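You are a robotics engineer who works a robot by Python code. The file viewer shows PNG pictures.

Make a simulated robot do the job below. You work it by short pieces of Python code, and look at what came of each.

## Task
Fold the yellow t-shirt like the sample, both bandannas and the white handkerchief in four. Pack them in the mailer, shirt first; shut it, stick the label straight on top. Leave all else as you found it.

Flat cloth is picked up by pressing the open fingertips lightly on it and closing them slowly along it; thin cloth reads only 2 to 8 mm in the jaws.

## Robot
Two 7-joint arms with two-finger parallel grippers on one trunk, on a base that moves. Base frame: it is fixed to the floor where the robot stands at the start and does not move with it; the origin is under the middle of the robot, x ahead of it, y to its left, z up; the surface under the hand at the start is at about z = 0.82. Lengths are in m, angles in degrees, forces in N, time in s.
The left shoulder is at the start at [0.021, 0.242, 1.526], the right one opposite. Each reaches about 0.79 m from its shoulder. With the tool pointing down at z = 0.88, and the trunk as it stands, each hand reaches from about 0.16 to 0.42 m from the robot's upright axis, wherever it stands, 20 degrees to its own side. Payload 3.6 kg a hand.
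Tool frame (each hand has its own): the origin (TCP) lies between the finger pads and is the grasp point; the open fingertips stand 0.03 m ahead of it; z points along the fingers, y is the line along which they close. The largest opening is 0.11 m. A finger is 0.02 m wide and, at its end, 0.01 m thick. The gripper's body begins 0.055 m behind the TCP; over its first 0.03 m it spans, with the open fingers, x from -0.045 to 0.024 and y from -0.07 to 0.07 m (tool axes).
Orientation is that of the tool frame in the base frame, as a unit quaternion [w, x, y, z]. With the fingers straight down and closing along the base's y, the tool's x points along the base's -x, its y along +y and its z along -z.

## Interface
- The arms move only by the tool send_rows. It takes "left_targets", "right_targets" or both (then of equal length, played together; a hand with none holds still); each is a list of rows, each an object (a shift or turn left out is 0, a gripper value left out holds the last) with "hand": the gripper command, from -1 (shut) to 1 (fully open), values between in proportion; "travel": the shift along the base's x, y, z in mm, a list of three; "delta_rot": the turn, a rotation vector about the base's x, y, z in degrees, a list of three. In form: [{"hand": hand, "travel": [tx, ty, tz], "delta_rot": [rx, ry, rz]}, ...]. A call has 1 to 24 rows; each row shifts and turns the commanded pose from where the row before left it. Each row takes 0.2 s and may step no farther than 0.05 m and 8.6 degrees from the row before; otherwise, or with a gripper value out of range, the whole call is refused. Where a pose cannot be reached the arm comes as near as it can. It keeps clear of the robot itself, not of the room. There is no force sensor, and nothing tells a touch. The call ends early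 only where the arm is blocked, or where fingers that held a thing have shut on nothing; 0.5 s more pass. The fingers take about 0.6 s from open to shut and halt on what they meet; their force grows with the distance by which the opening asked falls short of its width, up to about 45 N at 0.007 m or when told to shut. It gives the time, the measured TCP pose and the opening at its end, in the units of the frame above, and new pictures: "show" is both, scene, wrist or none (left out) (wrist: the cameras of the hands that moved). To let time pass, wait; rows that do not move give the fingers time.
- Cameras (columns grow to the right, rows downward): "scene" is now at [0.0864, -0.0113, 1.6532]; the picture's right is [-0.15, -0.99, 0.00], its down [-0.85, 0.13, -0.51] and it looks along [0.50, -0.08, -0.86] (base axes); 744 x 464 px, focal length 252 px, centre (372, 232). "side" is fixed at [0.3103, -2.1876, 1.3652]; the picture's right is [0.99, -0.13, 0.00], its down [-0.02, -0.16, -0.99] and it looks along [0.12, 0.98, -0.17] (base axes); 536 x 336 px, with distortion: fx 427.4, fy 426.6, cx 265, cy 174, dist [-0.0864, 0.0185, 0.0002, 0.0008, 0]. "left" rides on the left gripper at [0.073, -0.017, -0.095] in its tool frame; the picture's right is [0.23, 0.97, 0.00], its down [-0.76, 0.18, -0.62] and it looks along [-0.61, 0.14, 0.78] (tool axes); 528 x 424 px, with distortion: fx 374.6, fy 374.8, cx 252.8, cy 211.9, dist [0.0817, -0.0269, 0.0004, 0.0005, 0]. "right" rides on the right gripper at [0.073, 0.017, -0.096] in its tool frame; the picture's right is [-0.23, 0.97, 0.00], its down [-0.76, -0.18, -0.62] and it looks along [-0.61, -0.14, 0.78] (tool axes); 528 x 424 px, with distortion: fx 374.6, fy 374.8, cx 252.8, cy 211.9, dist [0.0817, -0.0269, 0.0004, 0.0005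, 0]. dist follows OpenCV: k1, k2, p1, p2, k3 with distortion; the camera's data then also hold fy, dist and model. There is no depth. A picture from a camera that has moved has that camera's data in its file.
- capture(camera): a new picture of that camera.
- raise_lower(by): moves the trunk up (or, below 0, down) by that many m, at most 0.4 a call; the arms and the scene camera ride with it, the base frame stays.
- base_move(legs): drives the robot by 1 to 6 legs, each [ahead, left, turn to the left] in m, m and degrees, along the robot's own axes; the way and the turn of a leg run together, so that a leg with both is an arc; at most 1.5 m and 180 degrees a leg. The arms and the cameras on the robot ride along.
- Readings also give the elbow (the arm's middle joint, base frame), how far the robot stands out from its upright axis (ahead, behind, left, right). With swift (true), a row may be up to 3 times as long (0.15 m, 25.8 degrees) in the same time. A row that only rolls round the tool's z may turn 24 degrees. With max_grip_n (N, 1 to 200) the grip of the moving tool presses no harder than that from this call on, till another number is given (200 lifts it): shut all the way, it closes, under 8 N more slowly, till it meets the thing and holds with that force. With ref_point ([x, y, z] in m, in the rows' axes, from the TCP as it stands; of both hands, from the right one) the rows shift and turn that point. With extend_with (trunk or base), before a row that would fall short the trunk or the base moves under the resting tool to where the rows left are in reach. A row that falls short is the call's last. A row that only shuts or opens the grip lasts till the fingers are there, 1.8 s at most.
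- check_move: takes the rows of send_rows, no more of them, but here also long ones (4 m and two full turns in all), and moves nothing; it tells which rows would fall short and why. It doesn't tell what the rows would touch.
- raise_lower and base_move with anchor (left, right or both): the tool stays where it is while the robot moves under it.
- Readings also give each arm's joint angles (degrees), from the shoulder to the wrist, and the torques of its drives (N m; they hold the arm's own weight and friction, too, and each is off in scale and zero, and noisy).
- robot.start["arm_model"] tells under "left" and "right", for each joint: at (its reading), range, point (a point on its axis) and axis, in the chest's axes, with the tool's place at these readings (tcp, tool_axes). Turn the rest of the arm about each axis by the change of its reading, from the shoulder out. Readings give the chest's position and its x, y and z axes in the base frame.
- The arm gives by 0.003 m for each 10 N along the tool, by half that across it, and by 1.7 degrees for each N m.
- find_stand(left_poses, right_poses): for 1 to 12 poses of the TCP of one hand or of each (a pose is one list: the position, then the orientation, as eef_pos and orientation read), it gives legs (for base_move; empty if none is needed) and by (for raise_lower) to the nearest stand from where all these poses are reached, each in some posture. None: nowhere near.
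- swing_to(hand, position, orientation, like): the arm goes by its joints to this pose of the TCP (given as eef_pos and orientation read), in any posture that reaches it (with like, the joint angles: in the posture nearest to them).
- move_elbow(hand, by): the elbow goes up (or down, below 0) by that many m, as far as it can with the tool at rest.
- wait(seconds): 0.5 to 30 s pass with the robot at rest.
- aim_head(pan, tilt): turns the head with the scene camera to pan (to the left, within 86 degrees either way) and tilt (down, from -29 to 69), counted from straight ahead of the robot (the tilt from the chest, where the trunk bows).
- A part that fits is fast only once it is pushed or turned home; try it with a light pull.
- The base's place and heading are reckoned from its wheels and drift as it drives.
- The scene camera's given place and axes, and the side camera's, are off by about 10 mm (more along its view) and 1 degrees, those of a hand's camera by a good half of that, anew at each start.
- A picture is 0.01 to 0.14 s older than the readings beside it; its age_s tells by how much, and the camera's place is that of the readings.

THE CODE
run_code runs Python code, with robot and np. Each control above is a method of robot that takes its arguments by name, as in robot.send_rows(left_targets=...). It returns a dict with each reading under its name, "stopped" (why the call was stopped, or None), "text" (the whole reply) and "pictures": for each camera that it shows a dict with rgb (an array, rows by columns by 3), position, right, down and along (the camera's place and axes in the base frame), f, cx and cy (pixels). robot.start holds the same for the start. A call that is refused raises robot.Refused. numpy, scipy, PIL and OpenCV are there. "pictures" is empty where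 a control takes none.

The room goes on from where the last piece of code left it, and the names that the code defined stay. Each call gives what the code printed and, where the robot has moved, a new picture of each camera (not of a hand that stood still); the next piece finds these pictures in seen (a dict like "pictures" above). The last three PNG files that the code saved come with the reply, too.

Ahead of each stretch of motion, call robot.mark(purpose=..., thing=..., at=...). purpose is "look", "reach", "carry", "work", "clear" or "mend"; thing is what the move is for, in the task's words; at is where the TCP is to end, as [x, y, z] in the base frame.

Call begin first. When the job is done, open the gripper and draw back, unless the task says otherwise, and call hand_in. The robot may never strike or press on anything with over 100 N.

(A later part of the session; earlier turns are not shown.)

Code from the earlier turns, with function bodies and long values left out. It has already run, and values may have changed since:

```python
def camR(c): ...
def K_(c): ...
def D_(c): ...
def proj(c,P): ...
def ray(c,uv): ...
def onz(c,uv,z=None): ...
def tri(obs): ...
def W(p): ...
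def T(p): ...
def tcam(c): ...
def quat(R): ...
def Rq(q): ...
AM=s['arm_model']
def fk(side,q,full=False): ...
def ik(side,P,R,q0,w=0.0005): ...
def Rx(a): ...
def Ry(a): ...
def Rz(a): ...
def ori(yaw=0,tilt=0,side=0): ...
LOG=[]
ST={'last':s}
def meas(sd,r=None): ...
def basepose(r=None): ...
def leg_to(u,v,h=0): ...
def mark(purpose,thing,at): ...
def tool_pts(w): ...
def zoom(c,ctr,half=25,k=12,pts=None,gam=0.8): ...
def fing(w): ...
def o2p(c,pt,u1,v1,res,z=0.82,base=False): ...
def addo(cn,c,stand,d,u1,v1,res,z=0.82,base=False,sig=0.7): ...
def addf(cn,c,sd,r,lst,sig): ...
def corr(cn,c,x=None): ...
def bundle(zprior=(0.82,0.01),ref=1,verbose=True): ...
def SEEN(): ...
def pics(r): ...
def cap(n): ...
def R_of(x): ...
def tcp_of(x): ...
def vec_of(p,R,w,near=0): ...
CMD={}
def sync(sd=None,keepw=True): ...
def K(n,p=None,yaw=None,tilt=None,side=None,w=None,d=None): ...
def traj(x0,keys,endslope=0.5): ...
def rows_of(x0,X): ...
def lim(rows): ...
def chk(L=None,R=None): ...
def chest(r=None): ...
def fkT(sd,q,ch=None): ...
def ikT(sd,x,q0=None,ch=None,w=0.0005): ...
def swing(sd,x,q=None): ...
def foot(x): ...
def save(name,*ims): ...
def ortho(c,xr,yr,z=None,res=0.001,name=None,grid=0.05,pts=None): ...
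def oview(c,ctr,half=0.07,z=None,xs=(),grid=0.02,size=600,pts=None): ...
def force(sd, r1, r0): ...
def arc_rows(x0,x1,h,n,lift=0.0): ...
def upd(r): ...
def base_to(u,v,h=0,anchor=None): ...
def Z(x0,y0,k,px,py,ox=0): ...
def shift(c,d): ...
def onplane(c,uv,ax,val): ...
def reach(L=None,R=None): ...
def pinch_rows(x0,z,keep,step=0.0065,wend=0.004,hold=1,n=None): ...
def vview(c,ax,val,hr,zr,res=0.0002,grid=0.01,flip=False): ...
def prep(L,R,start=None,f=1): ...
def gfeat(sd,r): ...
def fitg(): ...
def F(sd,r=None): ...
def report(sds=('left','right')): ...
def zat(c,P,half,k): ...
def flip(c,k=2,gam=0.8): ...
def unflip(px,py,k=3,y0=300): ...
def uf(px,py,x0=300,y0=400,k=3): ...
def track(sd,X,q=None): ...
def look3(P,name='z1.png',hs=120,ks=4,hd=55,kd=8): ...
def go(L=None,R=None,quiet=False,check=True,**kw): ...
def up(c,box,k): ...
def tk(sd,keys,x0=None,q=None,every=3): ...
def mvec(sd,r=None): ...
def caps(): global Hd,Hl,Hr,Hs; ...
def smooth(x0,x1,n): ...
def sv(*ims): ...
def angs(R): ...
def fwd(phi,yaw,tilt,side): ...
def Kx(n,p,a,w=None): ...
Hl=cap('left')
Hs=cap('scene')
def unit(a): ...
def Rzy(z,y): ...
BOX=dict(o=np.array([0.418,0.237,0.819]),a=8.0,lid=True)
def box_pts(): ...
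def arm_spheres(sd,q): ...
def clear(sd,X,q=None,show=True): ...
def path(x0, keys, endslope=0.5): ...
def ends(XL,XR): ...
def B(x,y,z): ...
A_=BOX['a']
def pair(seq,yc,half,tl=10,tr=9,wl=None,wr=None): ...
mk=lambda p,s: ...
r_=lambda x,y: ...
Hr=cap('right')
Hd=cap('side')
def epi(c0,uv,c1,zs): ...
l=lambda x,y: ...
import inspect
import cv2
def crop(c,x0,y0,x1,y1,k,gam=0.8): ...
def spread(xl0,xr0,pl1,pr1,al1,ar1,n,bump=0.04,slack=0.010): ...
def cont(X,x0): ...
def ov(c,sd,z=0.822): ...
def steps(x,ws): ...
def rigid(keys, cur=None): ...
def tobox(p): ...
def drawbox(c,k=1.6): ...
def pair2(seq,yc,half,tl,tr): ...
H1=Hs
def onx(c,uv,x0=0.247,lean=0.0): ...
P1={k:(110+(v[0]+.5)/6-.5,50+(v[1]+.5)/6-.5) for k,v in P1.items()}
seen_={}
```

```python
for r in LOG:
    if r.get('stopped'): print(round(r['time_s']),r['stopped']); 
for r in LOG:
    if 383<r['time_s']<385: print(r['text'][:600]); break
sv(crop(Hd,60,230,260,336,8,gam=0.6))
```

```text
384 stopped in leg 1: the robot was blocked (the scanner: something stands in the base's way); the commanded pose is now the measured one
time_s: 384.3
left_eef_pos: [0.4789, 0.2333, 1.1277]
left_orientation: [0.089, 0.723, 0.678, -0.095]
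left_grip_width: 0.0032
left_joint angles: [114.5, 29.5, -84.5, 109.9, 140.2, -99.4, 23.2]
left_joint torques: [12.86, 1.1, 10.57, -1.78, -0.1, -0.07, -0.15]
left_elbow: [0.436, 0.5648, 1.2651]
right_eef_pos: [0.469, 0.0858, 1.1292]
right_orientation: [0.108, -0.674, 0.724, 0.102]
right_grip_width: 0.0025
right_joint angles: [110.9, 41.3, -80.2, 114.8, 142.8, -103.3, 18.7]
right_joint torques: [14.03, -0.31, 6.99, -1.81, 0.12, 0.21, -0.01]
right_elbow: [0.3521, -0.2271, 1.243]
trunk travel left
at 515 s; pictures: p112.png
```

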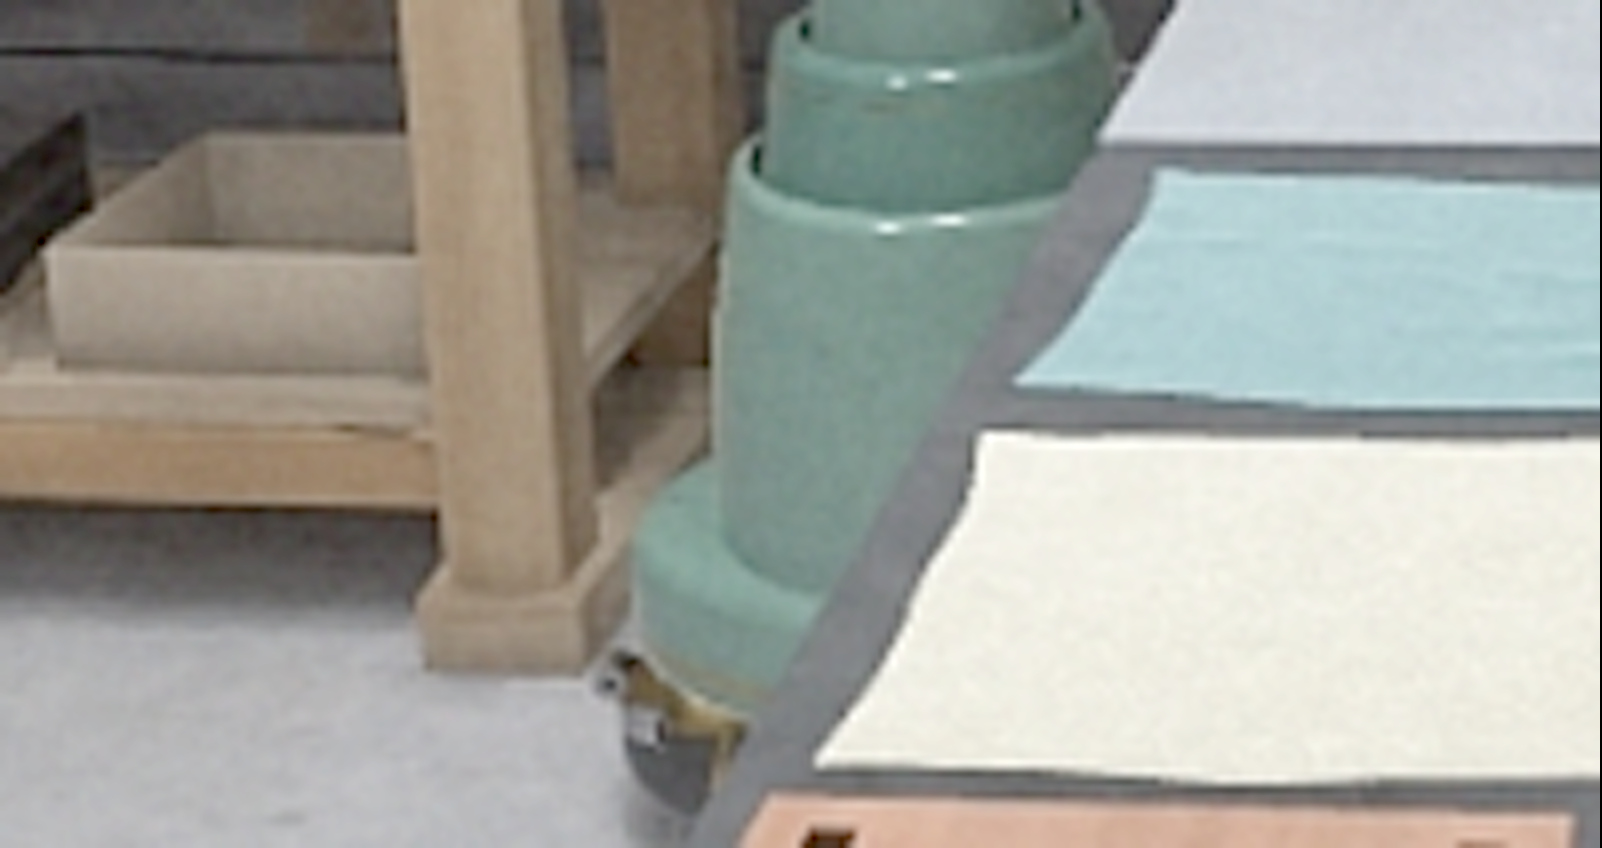

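```python
for uv in[(113,313),(132.6,313),(137.5,307),(148,277)]: print(np.round(onz(Hd,[uv],0.0)[0],3))
print(np.round(onz(Hd,[(148,331)],0.0)[0],3))
def CH(u,v,h,z):
    fw=np.interp(z,[1.186,1.215,1.366,1.526],[0.055,0.041,0.013,0.0]); pt=np.interp(z,[1.186,1.215,1.366,1.526],[8.6,7.1,2.0,0.2])
    return np.array([u+fw*np.cos(np.radians(h)),v+fw*np.sin(np.radians(h)),z]),Rz(h)@Ry(pt)
print(CH(0.032,0.226,4.3,1.186))
HX,HZ,YR,YL,LE=0.247,0.9325,0.009,0.305,0.241
RB=Rz(A_)
def lidf(th):
    t=np.radians(th); return np.array([-np.cos(t),0,np.sin(t)]),np.array([-np.sin(t),0,-np.cos(t)])
def bpose(p,z,y,w):
    R_=RB@Rzy(z,y); return np.r_[B(*p),angs(R_),w]
YV=np.array([0,1.,0])
def dust(sd,th,ps,gam,e_=0.16,n_=0.072,w=0.012,back=0.0,play=0.0):
    e,n=lidf(th); s=-1 if sd=='right' else 1; y0=YR if sd=='right' else YL
    rad=lambda a: s*YV*np.cos(np.radians(a))+n*np.sin(np.radians(a))
    p=np.array([HX,y0,HZ])+e_*e+n_*rad(ps); r=rad(ps+play); g=np.radians(gam)
    z=-e*np.cos(g)-r*np.sin(g); x=r*np.cos(g)-e*np.sin(g)
    return bpose(p-back*z,z,np.cross(z,x),w)
def tuck(th,ph,lean,s_=0.045,y_=0.04,w=0.012,back=0.0,play=0.0,sd='right'):
    e,n=lidf(th); rad=lambda a: e*np.cos(np.radians(a))+n*np.sin(np.radians(a)); s=1 if sd=='right' else -1
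    p=np.array([HX,y_,HZ])+LE*e+s_*rad(ph); r=rad(ph+play); g=np.radians(lean)
    z=-r*np.cos(g)+s*YV*np.sin(g); x=-s*YV*np.cos(g)-r*np.sin(g)
    return bpose(p-back*z,z,np.cross(z,x),w)
def show(sd,Xs,ch,q):
    for x in Xs:
        q,e,er=ikT(sd,x,q,ch=ch,w=0.002); pts=fkT(sd,q,ch)[2]
        print(sd[0],np.round(tobox(x),3),np.round(x[3:6]),'q',np.round(q),'err',round(e,1),round(er,1),'elb',np.round(tobox(pts[3]),2),'wr',np.round(tobox(pts[5]),2))
    return q
qr=ST['last']['right_joint angles']; ql=ST['last']['left_joint angles']
for z in(1.30,1.42):
    ch=CH(0.085,0.345,7.3,z); print('z',z)
    q=show('right',[tuck(90,ph,40) for ph in(0,20,45,70,90,110,135)],ch,qr)
    q=show('right',[dust('right',90,ps,45) for ps in(0,30,60,90,120)]+[dust('right',th,95,45) for th in(80,65,50)],ch,qr)
```

```text
[-0.485  0.421  0.   ]
[-0.353  0.429  0.   ]
[-0.349  0.515  0.   ]
[-0.434  1.023  0.   ]
[-0.18   0.209  0.   ]
(array([0.087, 0.23 , 1.186]), array([[ 0.986, -0.075,  0.149],
       [ 0.074,  0.997,  0.011],
       [-0.15 ,  0.   ,  0.989]]))
z 1.3
r [0.247 0.04  1.218] [97. 40. -0.] q [  93.   33.  -71.   69.  145. -100.  -21.] err 0.0 0.0 elb [ 0.   -0.24  1.3 ] wr [ 0.25 -0.1   1.39]
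r [0.232 0.04  1.216] [113.  37. -25.] q [ 86.  43. -64.  94. 123. -81. -26.] err 0.0 0.0 elb [-0.03 -0.28  1.28] wr [ 0.17 -0.1   1.37]
r [0.215 0.04  1.205] [128.  27. -53.] q [ 72.  52. -58. 116.  91. -61. -30.] err 0.0 0.0 elb [-0.07 -0.32  1.23] wr [ 0.1  -0.1   1.32]
r [0.205 0.04  1.189] [136.  13. -74.] q [ 50.  54. -48. 126.  52. -43. -35.] err 0.0 0.0 elb [-0.12 -0.33  1.17] wr [ 0.05 -0.1   1.25]
r [0.202 0.04  1.174] [137.   0. -90.] q [ 29.  48. -38. 125.  24. -24. -48.] err 0.0 0.0 elb [-0.16 -0.31  1.11] wr [ 0.03 -0.1   1.17]
r [0.205 0.04  1.158] [ 136.  -13. -106.] q [ 19.  38. -31. 114.   5.   3. -68.] err 0.0 0.0 elb [-0.18 -0.27  1.06] wr [ 0.05 -0.1   1.1 ]
r [0.215 0.04  1.142] [ 128.  -27. -127.] q [ 21.  28. -31.  92. -11.  43. -95.] err 0.0 0.0 elb [-0.17 -0.22  1.04] wr [ 0.1  -0.1   1.02]
r [ 0.247 -0.063  1.092] [97. 45. -0.] q [ 77.  43. -68.  65. 146. -95. -45.] err 0.0 0.0 elb [-0.03 -0.28  1.24] wr [ 0.25 -0.22  1.25]
r [ 0.211 -0.053  1.092] [67. 45. -0.] q [ 70.  61. -68. 103. 114. -61. -10.] err 0.0 0.0 elb [-0.11 -0.35  1.24] wr [ 0.13 -0.19  1.25]
r [ 0.185 -0.027  1.092] [37. 45.  0.] q [ 61.  59. -62. 126.  71. -72.  56.] err 0.0 0.0 elb [-0.11 -0.34  1.21] wr [ 0.05 -0.1   1.25]
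r [0.175 0.009 1.092] [ 7. 45.  0.] q [  65.   39.  -68.  129.   68. -118.  114.] err 0.0 0.0 elb [-0.04 -0.27  1.18] wr [0.02 0.01 1.25]
r [0.185 0.045 1.092] [-23.  45.   0.] q [  89.   19.  -94.  111.   98. -141.  171.] err 0.0 0.0 elb [ 0.03 -0.17  1.27] wr [0.05 0.12 1.25]
r [0.149 0.015 1.078] [ 1. 55.  2.] q [  88.   37. -106.  135.   60. -118.  148.] err 0.0 0.0 elb [-0.01 -0.25  1.26] wr [-0.03  0.03  1.2 ]
r [0.114 0.015 1.047] [-3. 70.  6.] q [  73.   35. -113.  136.   38. -137.  162.] err 0.0 0.0 elb [-0.02 -0.24  1.19] wr [-0.09  0.03  1.12]
r [0.089 0.015 1.009] [-29.  84.  32.] q [  60.   31. -121.  125.   17. -146.  171.] err 0.0 0.0 elb [-0.05 -0.23  1.13] wr [-0.13  0.03  1.03]
z 1.42
r [0.247 0.04  1.218] [97. 40. -0.] q [ 80.  32. -74.  65. 137. -88. -36.] err 0.0 0.0 elb [-0.01 -0.23  1.37] wr [ 0.25 -0.1   1.39]
r [0.232 0.04  1.216] [113.  37. -25.] q [ 72.  43. -70.  90. 114. -67. -40.] err 0.0 0.0 elb [-0.05 -0.28  1.35] wr [ 0.17 -0.1   1.37]
r [0.215 0.04  1.205] [128.  27. -53.] q [ 56.  50. -63. 109.  78. -45. -42.] err 0.0 0.0 elb [-0.1  -0.31  1.3 ] wr [ 0.1  -0.1   1.32]
r [0.205 0.04  1.189] [136.  13. -74.] q [ 31.  47. -47. 114.  41. -26. -51.] err 0.0 0.0 elb [-0.16 -0.3   1.23] wr [ 0.05 -0.1   1.25]
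r [0.202 0.04  1.174] [137.   0. -90.] q [ 18.  40. -40. 107.  22.  -3. -70.] err 0.0 0.0 elb [-0.2  -0.28  1.18] wr [ 0.03 -0.1   1.17]
r [0.205 0.04  1.158] [ 136.  -13. -106.] q [ 16.  33. -39.  91.   6.  28. -89.] err 0.0 0.0 elb [-0.2  -0.24  1.16] wr [ 0.05 -0.1   1.1 ]
r [0.215 0.04  1.142] [ 128.  -27. -127.] q [  25.   21.  -43.   58.  -13.   72. -113.] err 0.0 0.0 elb [-0.15 -0.18  1.16] wr [ 0.1  -0.1   1.02]
r [ 0.247 -0.063  1.092] [97. 45. -0.] q [ 65.  33. -67.  44. 142. -91. -64.] err 0.0 0.0 elb [-0.04 -0.24  1.31] wr [ 0.25 -0.22  1.25]
r [ 0.211 -0.053  1.092] [67. 45. -0.] q [ 54.  53. -68.  90. 109. -50. -27.] err 0.0 0.0 elb [-0.12 -0.32  1.3 ] wr [ 0.13 -0.19  1.25]
r [ 0.185 -0.027  1.092] [37. 45.  0.] q [ 35.  50. -53. 113.  54. -60.  43.] err 0.0 0.0 elb [-0.15 -0.31  1.25] wr [ 0.05 -0.1   1.25]
r [0.175 0.009 1.092] [ 7. 45.  0.] q [  28.   28.  -48.  116.   34. -100.   84.] err 0.0 0.0 elb [-0.15 -0.22  1.17] wr [0.02 0.01 1.25]
r [0.185 0.045 1.092] [-23.  45.   0.] q [  26.    0.  -42.   99.   18. -125.  107.] err 0.0 0.0 elb [-0.14 -0.07  1.15] wr [0.05 0.12 1.25]
r [0.149 0.015 1.078] [ 1. 55.  2.] q [ 22.  29. -56. 119.  13. -96.  96.] err 0.0 0.0 elb [-0.17 -0.22  1.16] wr [-0.03  0.03  1.2 ]
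r [0.114 0.015 1.047] [-3. 70.  6.] q [ 16.  33. -68. 114. -18. -87. 113.] err 0.0 0.0 elb [-0.21 -0.23  1.15] wr [-0.09  0.03  1.12]
r [0.089 0.015 1.009] [-29.  84.  32.] q [ 14.  30. -77.  98. -44. -89. 137.] err 0.0 0.0 elb [-0.22 -0.22  1.14] wr [-0.13  0.03  1.03]
at 515 s; pictures: none, as the robot has not moved
```

```python
mark('reach','mailer tuck flap',B(0.247,0.06,1.218))
r=upd(robot.raise_lower(by=0.21)); sync(); report()
print(tobox(CMD['left']),tobox(CMD['right']))
assert min(CMD['left'][2],CMD['right'][2])>1.255
r=base_to(0.080,0.345,7.3); print(r['stopped'])
print(tobox(CMD['left']),tobox(CMD['right']),chest()[0])
caps()
sv(drawbox(Hs)); sv(drawbox(Hl),drawbox(Hr))
```

```text
L tip [0.474 0.52  1.27 ] ang [-75.3  20.    0.4] w 0.0346 | err [0. 0. 0.] F [ 1.  -1.4 -0.7] 
   q [86.0, 57.9, -68.2, 99.1, 138.2, -111.5, -0.5] elb [0.21 0.73 1.39]
R tip [0.524 0.129 1.269] ang [85.1 20.  -0.3] w 0.0356 | err [0. 0. 0.] F [ 0.2  1.1 -0.9] 
   q [93.7, 40.4, -78.9, 95.3, 132.6, -101.4, 6.5] elb [ 0.35 -0.17  1.41]
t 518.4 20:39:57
[0.09  0.277 1.27 ] [ 0.091 -0.118  1.269]
STOPPED: stopped in leg 1: the robot was blocked; the commanded pose is now the measured one
base [0.073 0.331 6.9  ]
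L tip [0.501 0.644 1.27 ] ang [-72.6  20.2   0. ] w 0.0346 | err [0. 0. 0.] F [-0.1 -0.7  0.6] 
   q [86.1, 57.7, -68.3, 98.7, 138.7, -111.7, -0.6] elb [0.23 0.84 1.39]
R tip [0.569 0.256 1.27 ] ang [87.7 20.  -0.3] w 0.0356 | err [0. 0. 0.] F [-0.1  0.1  0.1] 
   q [93.8, 40.4, -78.9, 95.4, 132.6, -101.4, 6.7] elb [ 0.41 -0.06  1.41]
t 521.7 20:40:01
stopped in leg 1: the robot was blocked; the commanded pose is now the measured one
[0.134 0.396 1.27 ] [0.151 0.002 1.27 ] [0.084 0.331 1.398]
at 522 s; pictures: scene, right, left, side, p113.png, p114.png
```

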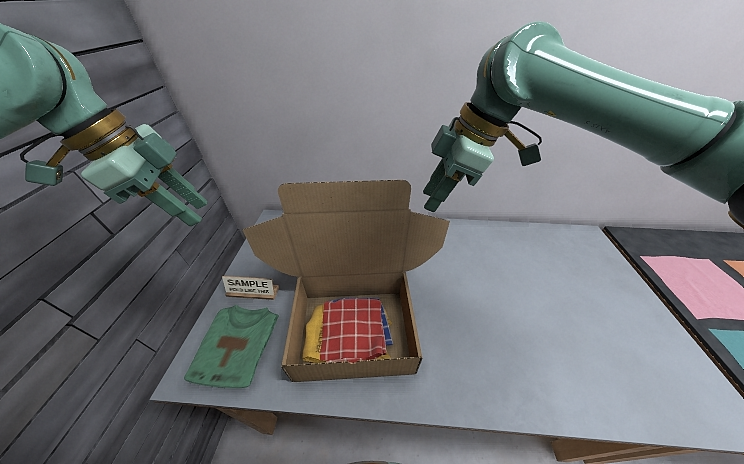

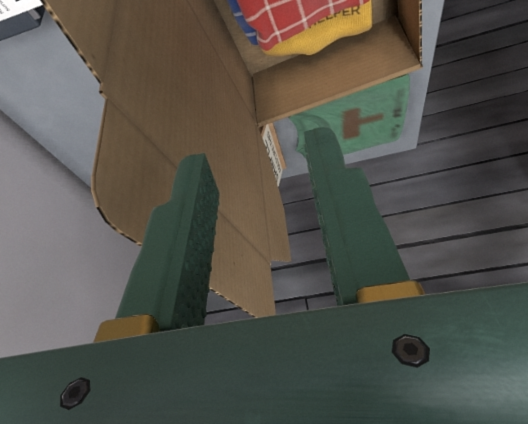

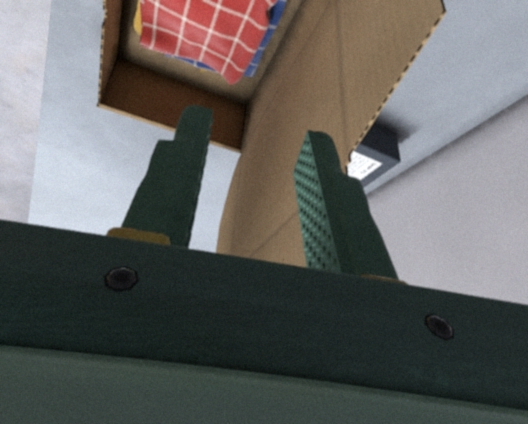

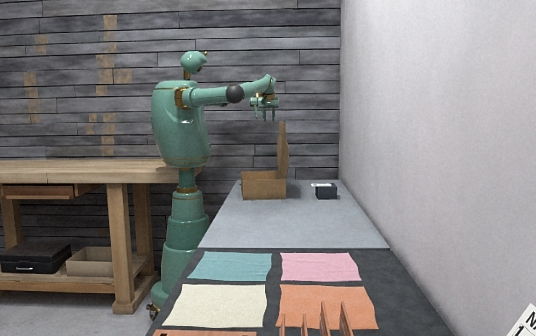

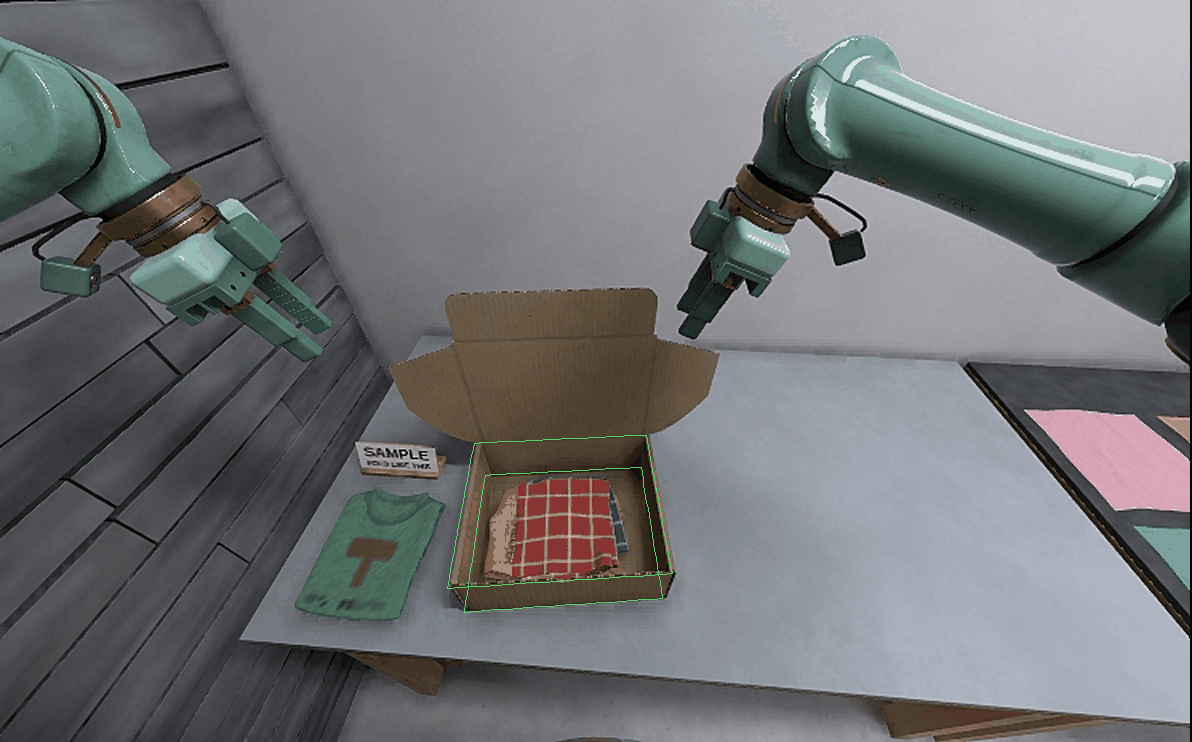

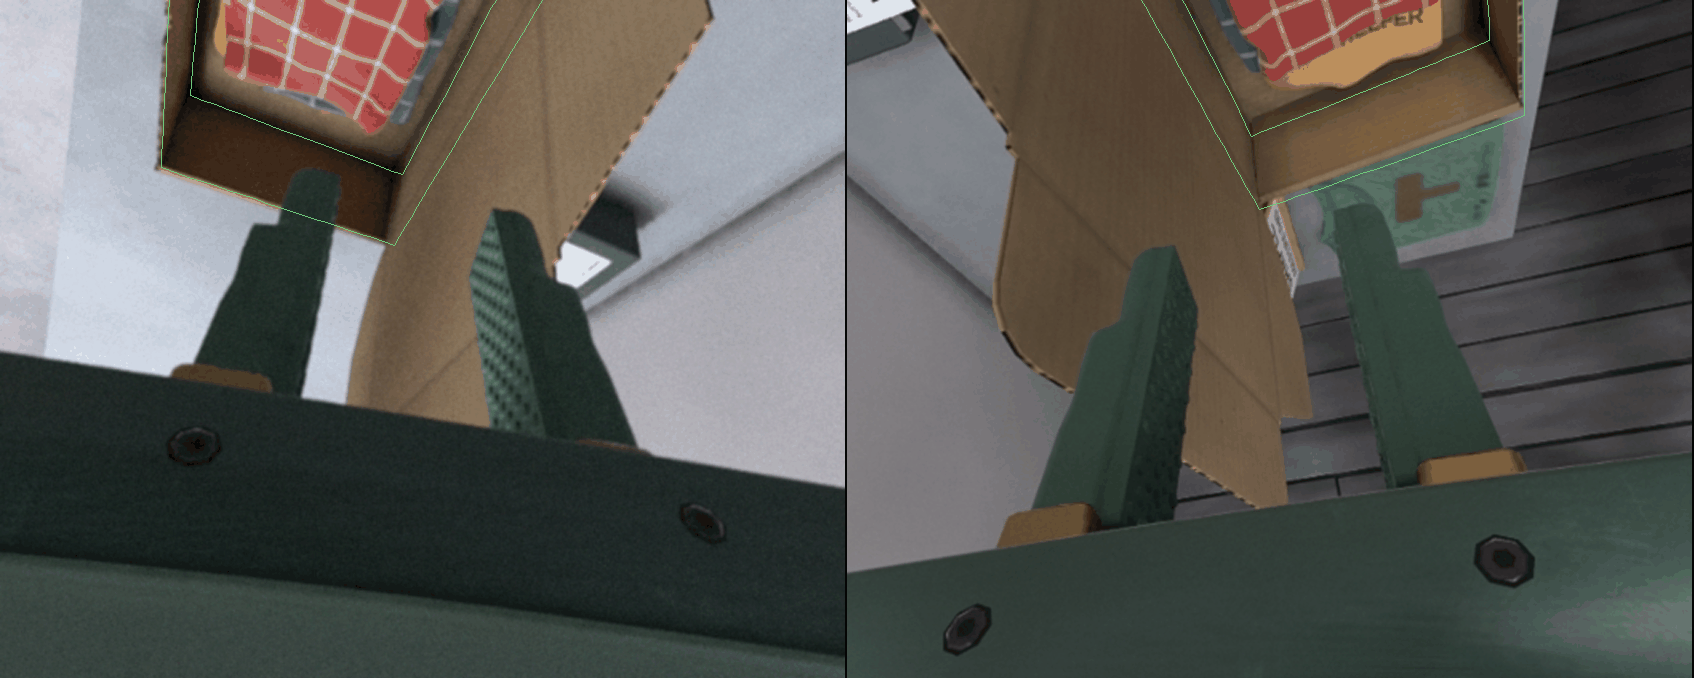

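```python
print(ST['last']['text'][:1500])
sv(crop(Hs,100,0,330,464,3,gam=0.6),crop(Hd,300,0,400,260,5))
def line2(c,uv):
    d=ray(c,uv)[0]; return c['position'][:2],d[:2]
for a in[(124,0),(183,118),(240,232)]:
    p0,d0=line2(Hs,a); p1,d1=line2(Hd,(339,150)); t=np.linalg.solve(np.c_[d0,-d1],p1-p0); print(np.round(p0+t[0]*d0,3))
for uv in[(150,400),(264,210),(208,464),(232,425)]: print(uv,np.round(onz(Hs,[uv],0.819)[0],3),np.round(onz(Hs,[uv],0.0)[0],3))
```

```text
time_s: 521.7
left_eef_pos: [0.5924, 0.5695, 1.2982]
left_orientation: [0.133, 0.642, 0.746, -0.114]
left_grip_width: 0.0346
left_joint angles: [86.1, 57.7, -68.3, 98.7, 138.7, -111.7, -0.6]
left_joint torques: [12.44, 1.49, 10.74, 0.27, 0.03, 0.06, -0.19]
left_elbow: [0.3589, 0.7971, 1.3911]
right_eef_pos: [0.5989, 0.1556, 1.2983]
right_orientation: [0.136, -0.625, 0.761, 0.108]
right_grip_width: 0.0356
right_joint angles: [93.8, 40.4, -78.9, 95.4, 132.6, -101.4, 6.7]
right_joint torques: [16.23, -0.18, 7.82, -0.39, 0.22, 0.19, -0.04]
right_elbow: [0.394, -0.117, 1.4141]
trunk travel left (down, up): [-0.511, 0.252]
robot x, y, heading: [0.1229, 0.3161, -1.9]
stands out: [0.54, 0.32, 0.56, 0.49]
chest position: [0.1339, 0.3142, 1.3978]
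chest axes: [[0.9991, -0.0338, -0.0251], [0.0338, 0.9994, -0.0005], [0.0251, -0.0004, 0.9997]]
head pan, tilt: [-4.0, 44.0]
stopped in leg 1: the robot was blocked; the commanded pose is now the measured one
[1.062 1.049]
[1.062 1.049]
[1.062 1.049]
(150, 400) [0.318 0.881 0.819] [0.454 1.497 0.   ]
(264, 210) [1.051 0.874 0.819] [2.014 1.483 0.   ]
(208, 464) [0.216 0.679 0.819] [0.237 1.068 0.   ]
(232, 425) [0.284 0.659 0.819] [0.381 1.025 0.   ]
at 522 s; pictures: p115.png
```

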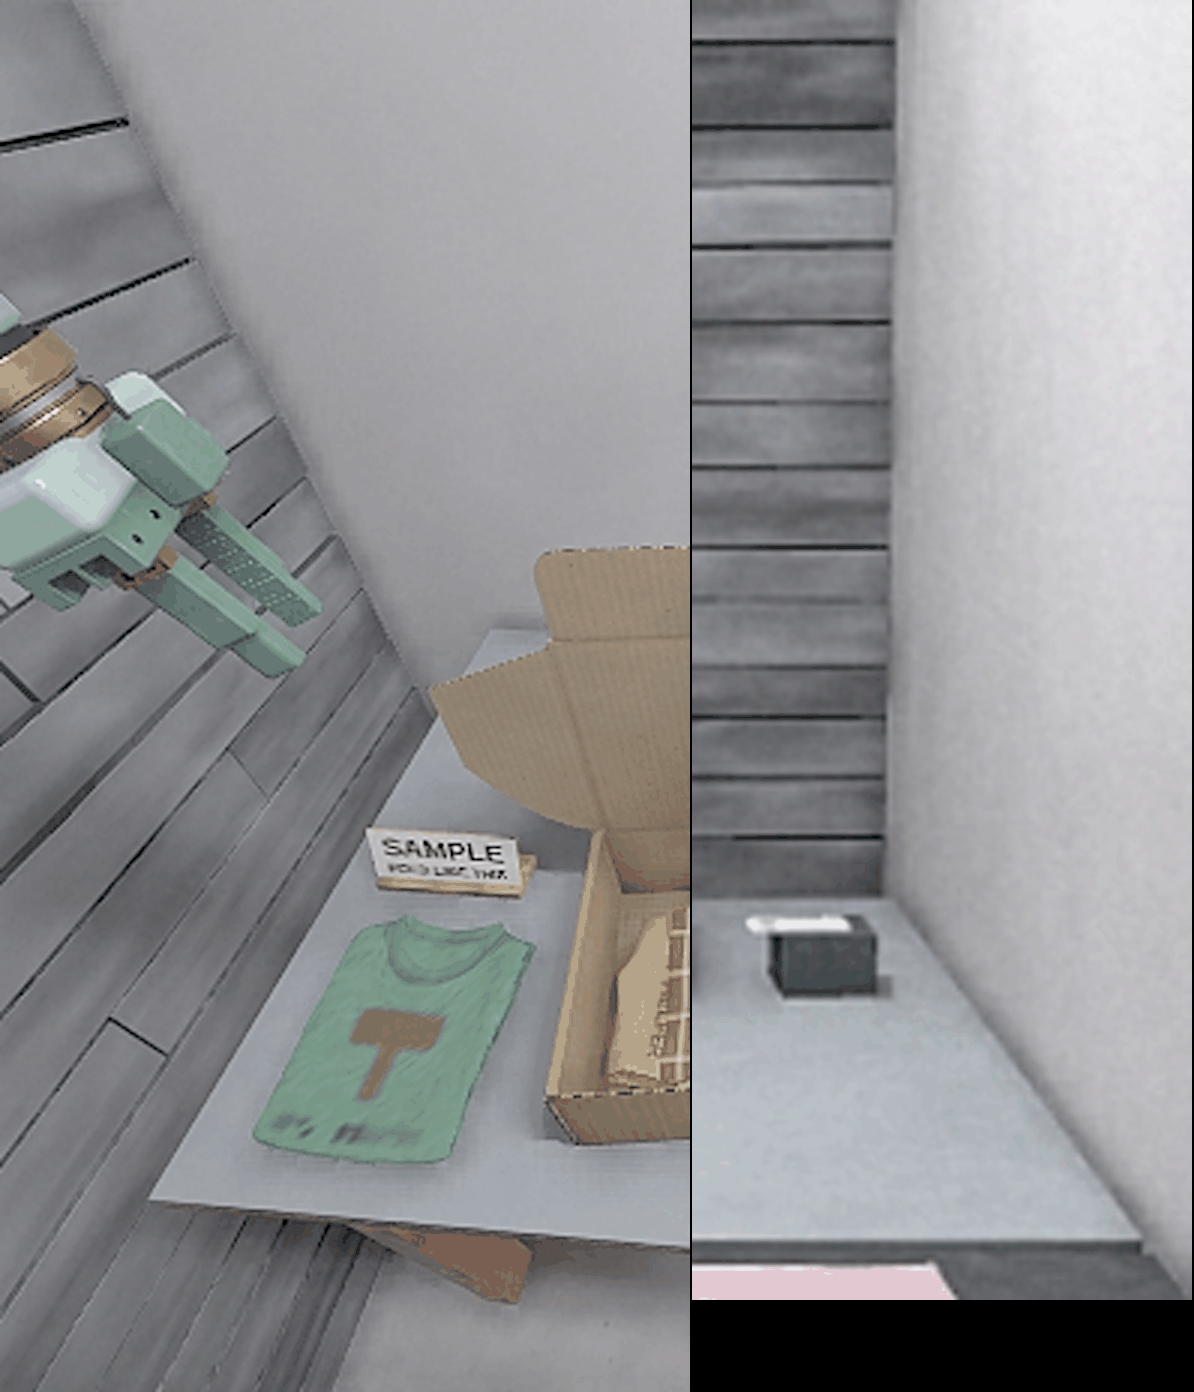

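```python
H2=Hs;Hr2=Hr;Hl2=Hl
def lidpts(th=90,ph=0,psr=0,psl=0):
    e,n=lidf(th); H_=np.array([HX,0,HZ]); L=[]
    L.append([H_+YR*YV,H_+YR*YV+LE*e,H_+YL*YV+LE*e,H_+YL*YV])
    r=e*np.cos(np.radians(ph))+n*np.sin(np.radians(ph)); f=H_+LE*e
    L.append([f+y*YV+s*r for y,s in[(0.015,0),(0.015,0.055),(0.022,0.073),(0.04,0.08),(0.275,0.08),(0.293,0.073),(0.3,0.055),(0.3,0)]])
    for s,y0,ps in((-1,YR,psr),(1,YL,psl)):
        r=s*YV*np.cos(np.radians(ps))+n*np.sin(np.radians(ps))
        L.append([H_+y0*YV+a*r+b*e for a,b in[(0,0.002),(0.02,0.006),(0.049,0.024),(0.082,0.063),(0.104,0.108),(0.103,0.199),(0,0.234)]])
    L.append([np.array(p) for p in[(HX,-0.001,HZ),(0,-0.001,HZ),(0,0.315,HZ),(HX,0.315,HZ)]])
    return [np.array([B(*p) for p in l]) for l in L]
def drawlid(c,k=1.8,box=None,gam=0.8,**kw):
    x0,y0,x1,y1=box or (0,0,c['rgb'].shape[1],c['rgb'].shape[0]); im=crop(c,x0,y0,x1,y1,k,gam)
    for l in lidpts(**kw):
        for a,b in zip(l[:-1],l[1:]):
            seg=np.linspace(a,b,12); d=seg-c['position']; ok=(d@c['along'])>0.55*np.linalg.norm(d,axis=1)
            if ok.sum()>1: cv2.polylines(im,[np.int32((proj(c,seg[ok])-[x0,y0]+.5)*k*16)],False,(0,255,0),1,cv2.LINE_AA,4)
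    return im
sv(drawlid(Hs,6,(230,170,460,390))); sv(drawlid(Hl),drawlid(Hr))
```

```text
at 522 s; pictures: p116.png, p117.png
```

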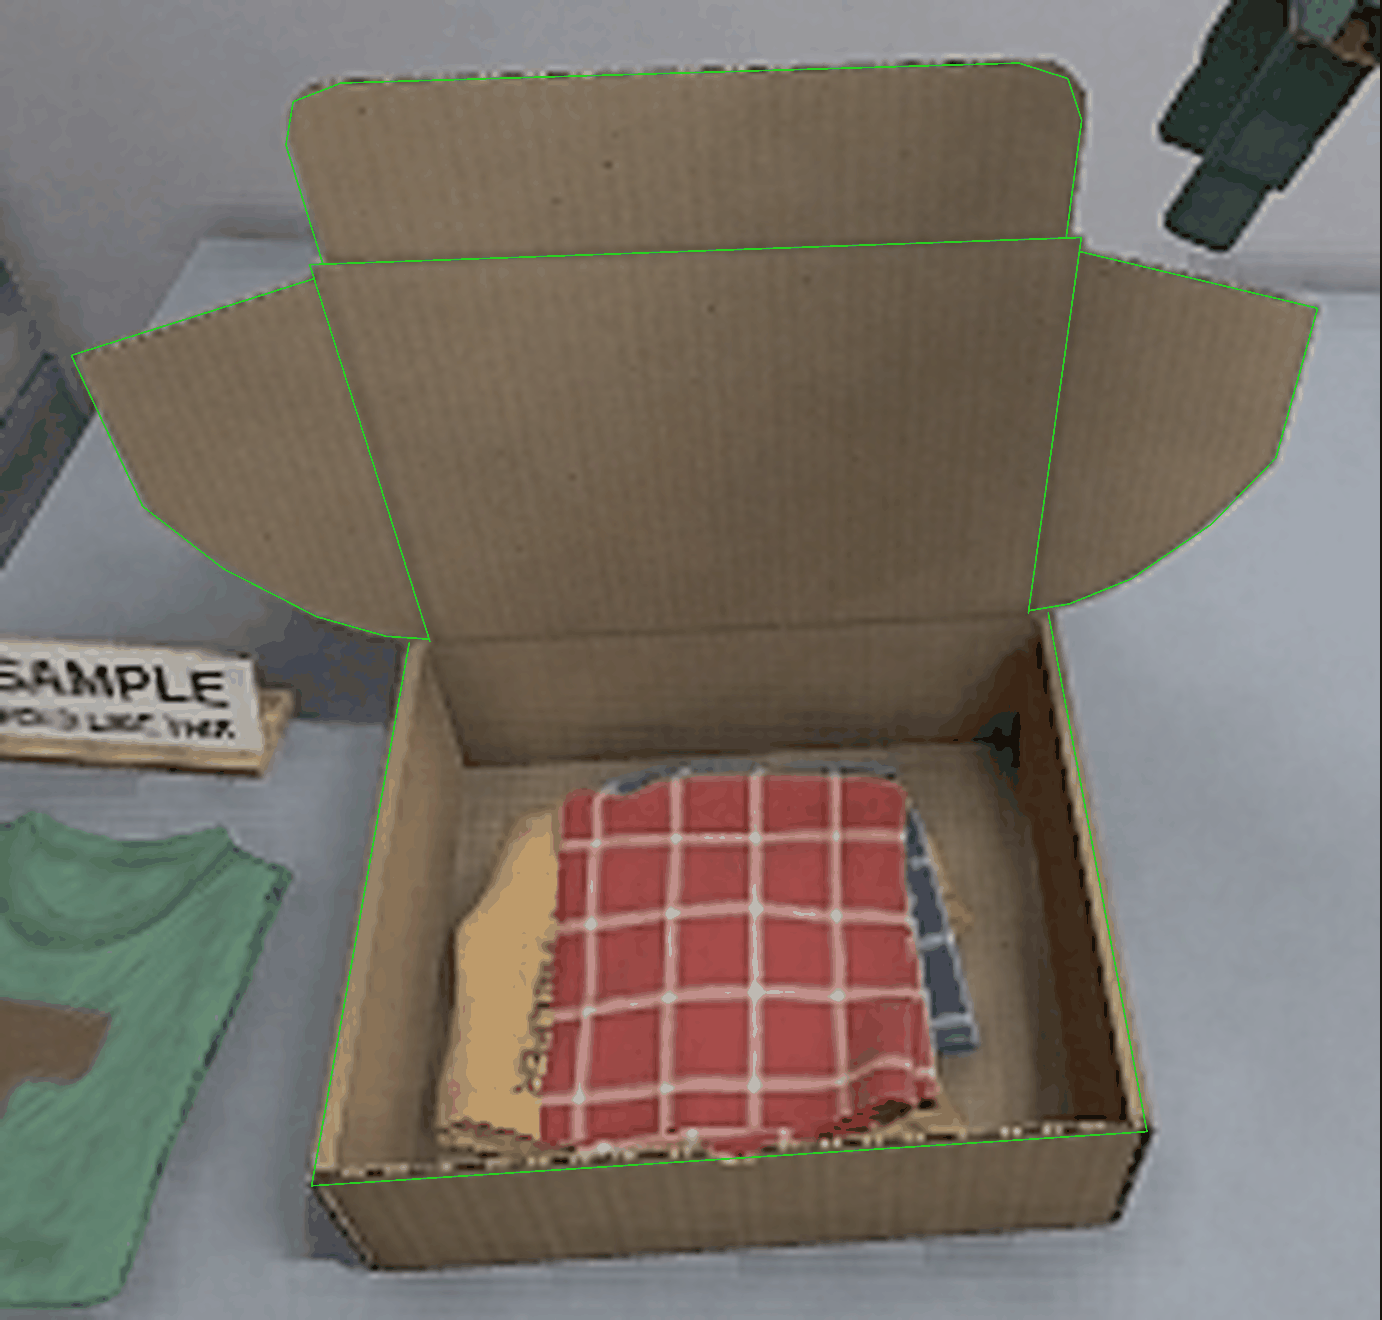

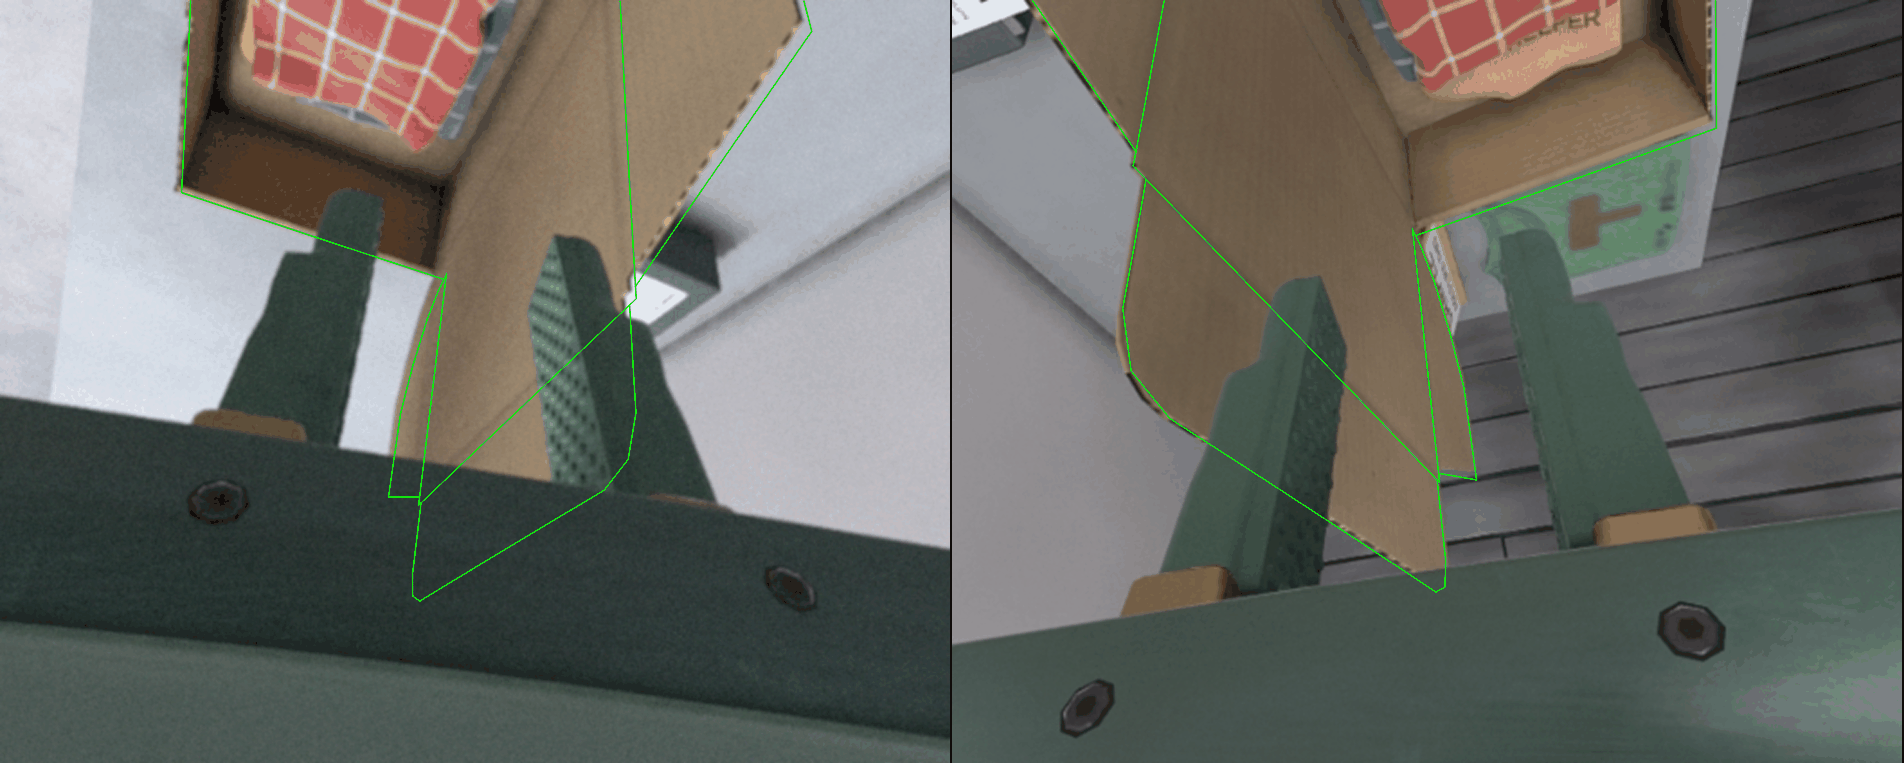

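```python
HX=0.2485
def seqX(x0,Xs,ns,endslope=0.5):
    return path(x0,[(n,x[:3],R_of(x),x[6]) for n,x in zip(ns,Xs)],endslope)
def shw(sd,X,q=None,every=3):
    o=track(sd,X,q)
    for i in sorted(set(list(range(every-1,len(X),every))+[len(X)-1])):
        pts=fkT(sd,o[i,:7])[2]
        print(sd[0],np.round(tobox(X[i]),3),np.round(X[i,3:6]),'q',np.round(o[i,:7]),'err',np.round(o[i,7:],1),'elb',np.round(tobox(pts[3]),2),'wr',np.round(tobox(pts[5]),2))
    return o
for ln in(15,30):
    kw=dict(s_=0.042,y_=0.075)
    XA=seqX(CMD['right'],[tuck(90,0,ln,w=0.035,back=0.06,**kw),tuck(90,0,ln,w=0.03,back=0.025,**kw),tuck(90,0,ln,w=0.016,**kw)],[5,2,2])
    XB=cont(np.array([tuck(90,ph,ln,w=0.009,play=min(6,ph/3),**kw) for ph in np.linspace(0,130,18)[1:]]),XA[-1])
    o=shw('right',np.vstack([XA,XB])); print(reach(None,np.vstack([XA,XB])))
```

```text
r [0.218 0.038 1.272] [93. 17. -0.] q [  95.   24.  -79.   69.  134. -109.   -5.] err [0. 0.] elb [-0.01 -0.2   1.42] wr [ 0.21 -0.03  1.48]
r [0.249 0.065 1.26 ] [97. 15. -0.] q [  95.   12.  -79.   51.  133. -112.  -14.] err [0. 0.] elb [ 0.01 -0.14  1.42] wr [0.25 0.01 1.47]
r [0.248 0.075 1.216] [97. 15. -0.] q [  90.   12.  -80.   52.  128. -106.  -17.] err [0. 0.] elb [ 0.01 -0.14  1.4 ] wr [0.25 0.02 1.43]
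r [0.232 0.075 1.212] [105.  13. -30.] q [ 84.  29. -80.  95.  89. -85.  -2.] err [0. 0.] elb [-0.02 -0.23  1.36] wr [0.13 0.02 1.4 ]
r [0.218 0.075 1.203] [109.   9. -53.] q [ 74.  34. -81. 113.  52. -81.  11.] err [0. 0.] elb [-0.04 -0.26  1.32] wr [0.05 0.02 1.33]
r [0.209 0.075 1.189] [112.   4. -75.] q [ 62.  35. -87. 117.  10. -78.  21.] err [0. 0.] elb [-0.07 -0.26  1.27] wr [0.   0.02 1.24]
r [0.207 0.075 1.172] [112.  -2. -98.] q [ 54.  32. -94. 106. -30. -78.  38.] err [0. 0.] elb [-0.08 -0.25  1.23] wr [-0.    0.02  1.14]
r [0.21  0.075 1.156] [ 110.   -8. -120.] q [ 50.  24. -98.  80. -57. -90.  62.] err [0. 0.] elb [-0.08 -0.2   1.2 ] wr [0.03 0.02 1.05]
r [0.216 0.075 1.147] [ 108.  -11. -135.] q [  46.   13.  -96.   54.  -67. -103.   82.] err [0. 0.] elb [-0.08 -0.15  1.18] wr [0.07 0.02 0.99]
stretched 26 -> 35
every row is in reach
r [0.218 0.025 1.269] [93. 26.  0.] q [  90.   30.  -75.   72.  135. -103.  -11.] err [0. 0.] elb [-0.02 -0.23  1.4 ] wr [ 0.21 -0.07  1.47]
r [0.249 0.054 1.255] [97. 30. -0.] q [  88.   21.  -72.   57.  135. -102.  -22.] err [0. 0.] elb [-0.   -0.19  1.39] wr [ 0.25 -0.06  1.45]
r [0.248 0.075 1.216] [97. 30. -0.] q [ 84.  19. -73.  57. 130. -97. -25.] err [0. 0.] elb [ 0.   -0.18  1.37] wr [ 0.25 -0.04  1.41]
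r [0.232 0.075 1.212] [113.  26. -33.] q [ 74.  34. -70.  95.  92. -72. -20.] err [0. 0.] elb [-0.04 -0.26  1.33] wr [ 0.14 -0.04  1.38]
r [0.218 0.075 1.203] [122.  18. -56.] q [ 61.  39. -67. 112.  54. -60. -15.] err [0. 0.] elb [-0.08 -0.28  1.28] wr [ 0.07 -0.04  1.32]
r [0.209 0.075 1.189] [126.   8. -77.] q [ 42.  39. -61. 115.  10. -45. -13.] err [0. 0.] elb [-0.12 -0.28  1.21] wr [ 0.03 -0.04  1.24]
r [0.207 0.075 1.172] [127.  -4. -97.] q [ 17.  26. -41. 105. -46. -15. -12.] err [0. 0.] elb [-0.2  -0.22  1.13] wr [ 0.02 -0.04  1.15]
r [0.21  0.075 1.156] [ 124.  -15. -117.] q [  30.   27.  -63.   82. -110.  -49.   67.] err [0. 0.] elb [-0.15 -0.22  1.15] wr [ 0.05 -0.04  1.06]
r [0.216 0.075 1.147] [ 119.  -21. -132.] q [  35.   18.  -66.   59. -118.  -75.   84.] err [0. 0.] elb [-0.12 -0.18  1.15] wr [ 0.08 -0.04  1.01]
stretched 26 -> 35
every row is in reach
at 522 s; pictures: scene, side
```

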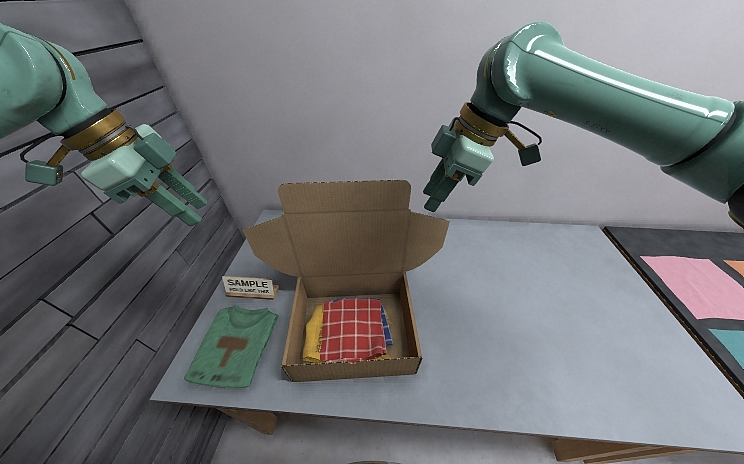

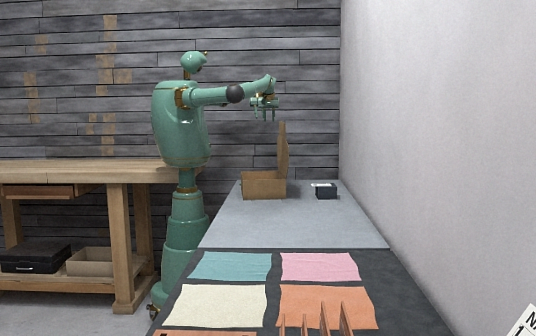

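```python
TK=dict(s_=0.042,y_=0.068); ln=17
XA=seqX(CMD['right'],[tuck(90,0,ln,w=0.035,back=0.062,**TK),tuck(90,0,ln,w=0.03,back=0.025,**TK),tuck(90,0,ln,w=0.018,**TK)],[4,2,2])
print(np.round([tobox(x) for x in XA],3))
mark('reach','mailer tuck flap',XA[-1][:3])
go(R=XA)
caps(); TQ0=np.array(ST['last']['right_joint torques'])
sv(drawlid(Hr),drawlid(Hs,5,(300,130,460,290)))
```

```text
[[0.173 0.012 1.271]
 [0.205 0.025 1.273]
 [0.235 0.039 1.274]
 [0.248 0.05  1.275]
 [0.249 0.056 1.261]
 [0.248 0.061 1.239]
 [0.248 0.065 1.225]
 [0.249 0.068 1.216]]
R tip [0.657 0.332 1.215] ang [97.5 17.1 -0.1] w 0.0176 | err [ 0.1 -0.7 -0.6] F [-0.2  0.2  0.9] 
   q [88.9, 14.3, -77.8, 54.4, 127.6, -105.3, -17.5] elb [0.45 0.08 1.39]
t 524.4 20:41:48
at 524 s; pictures: scene, right, side, p118.png
```

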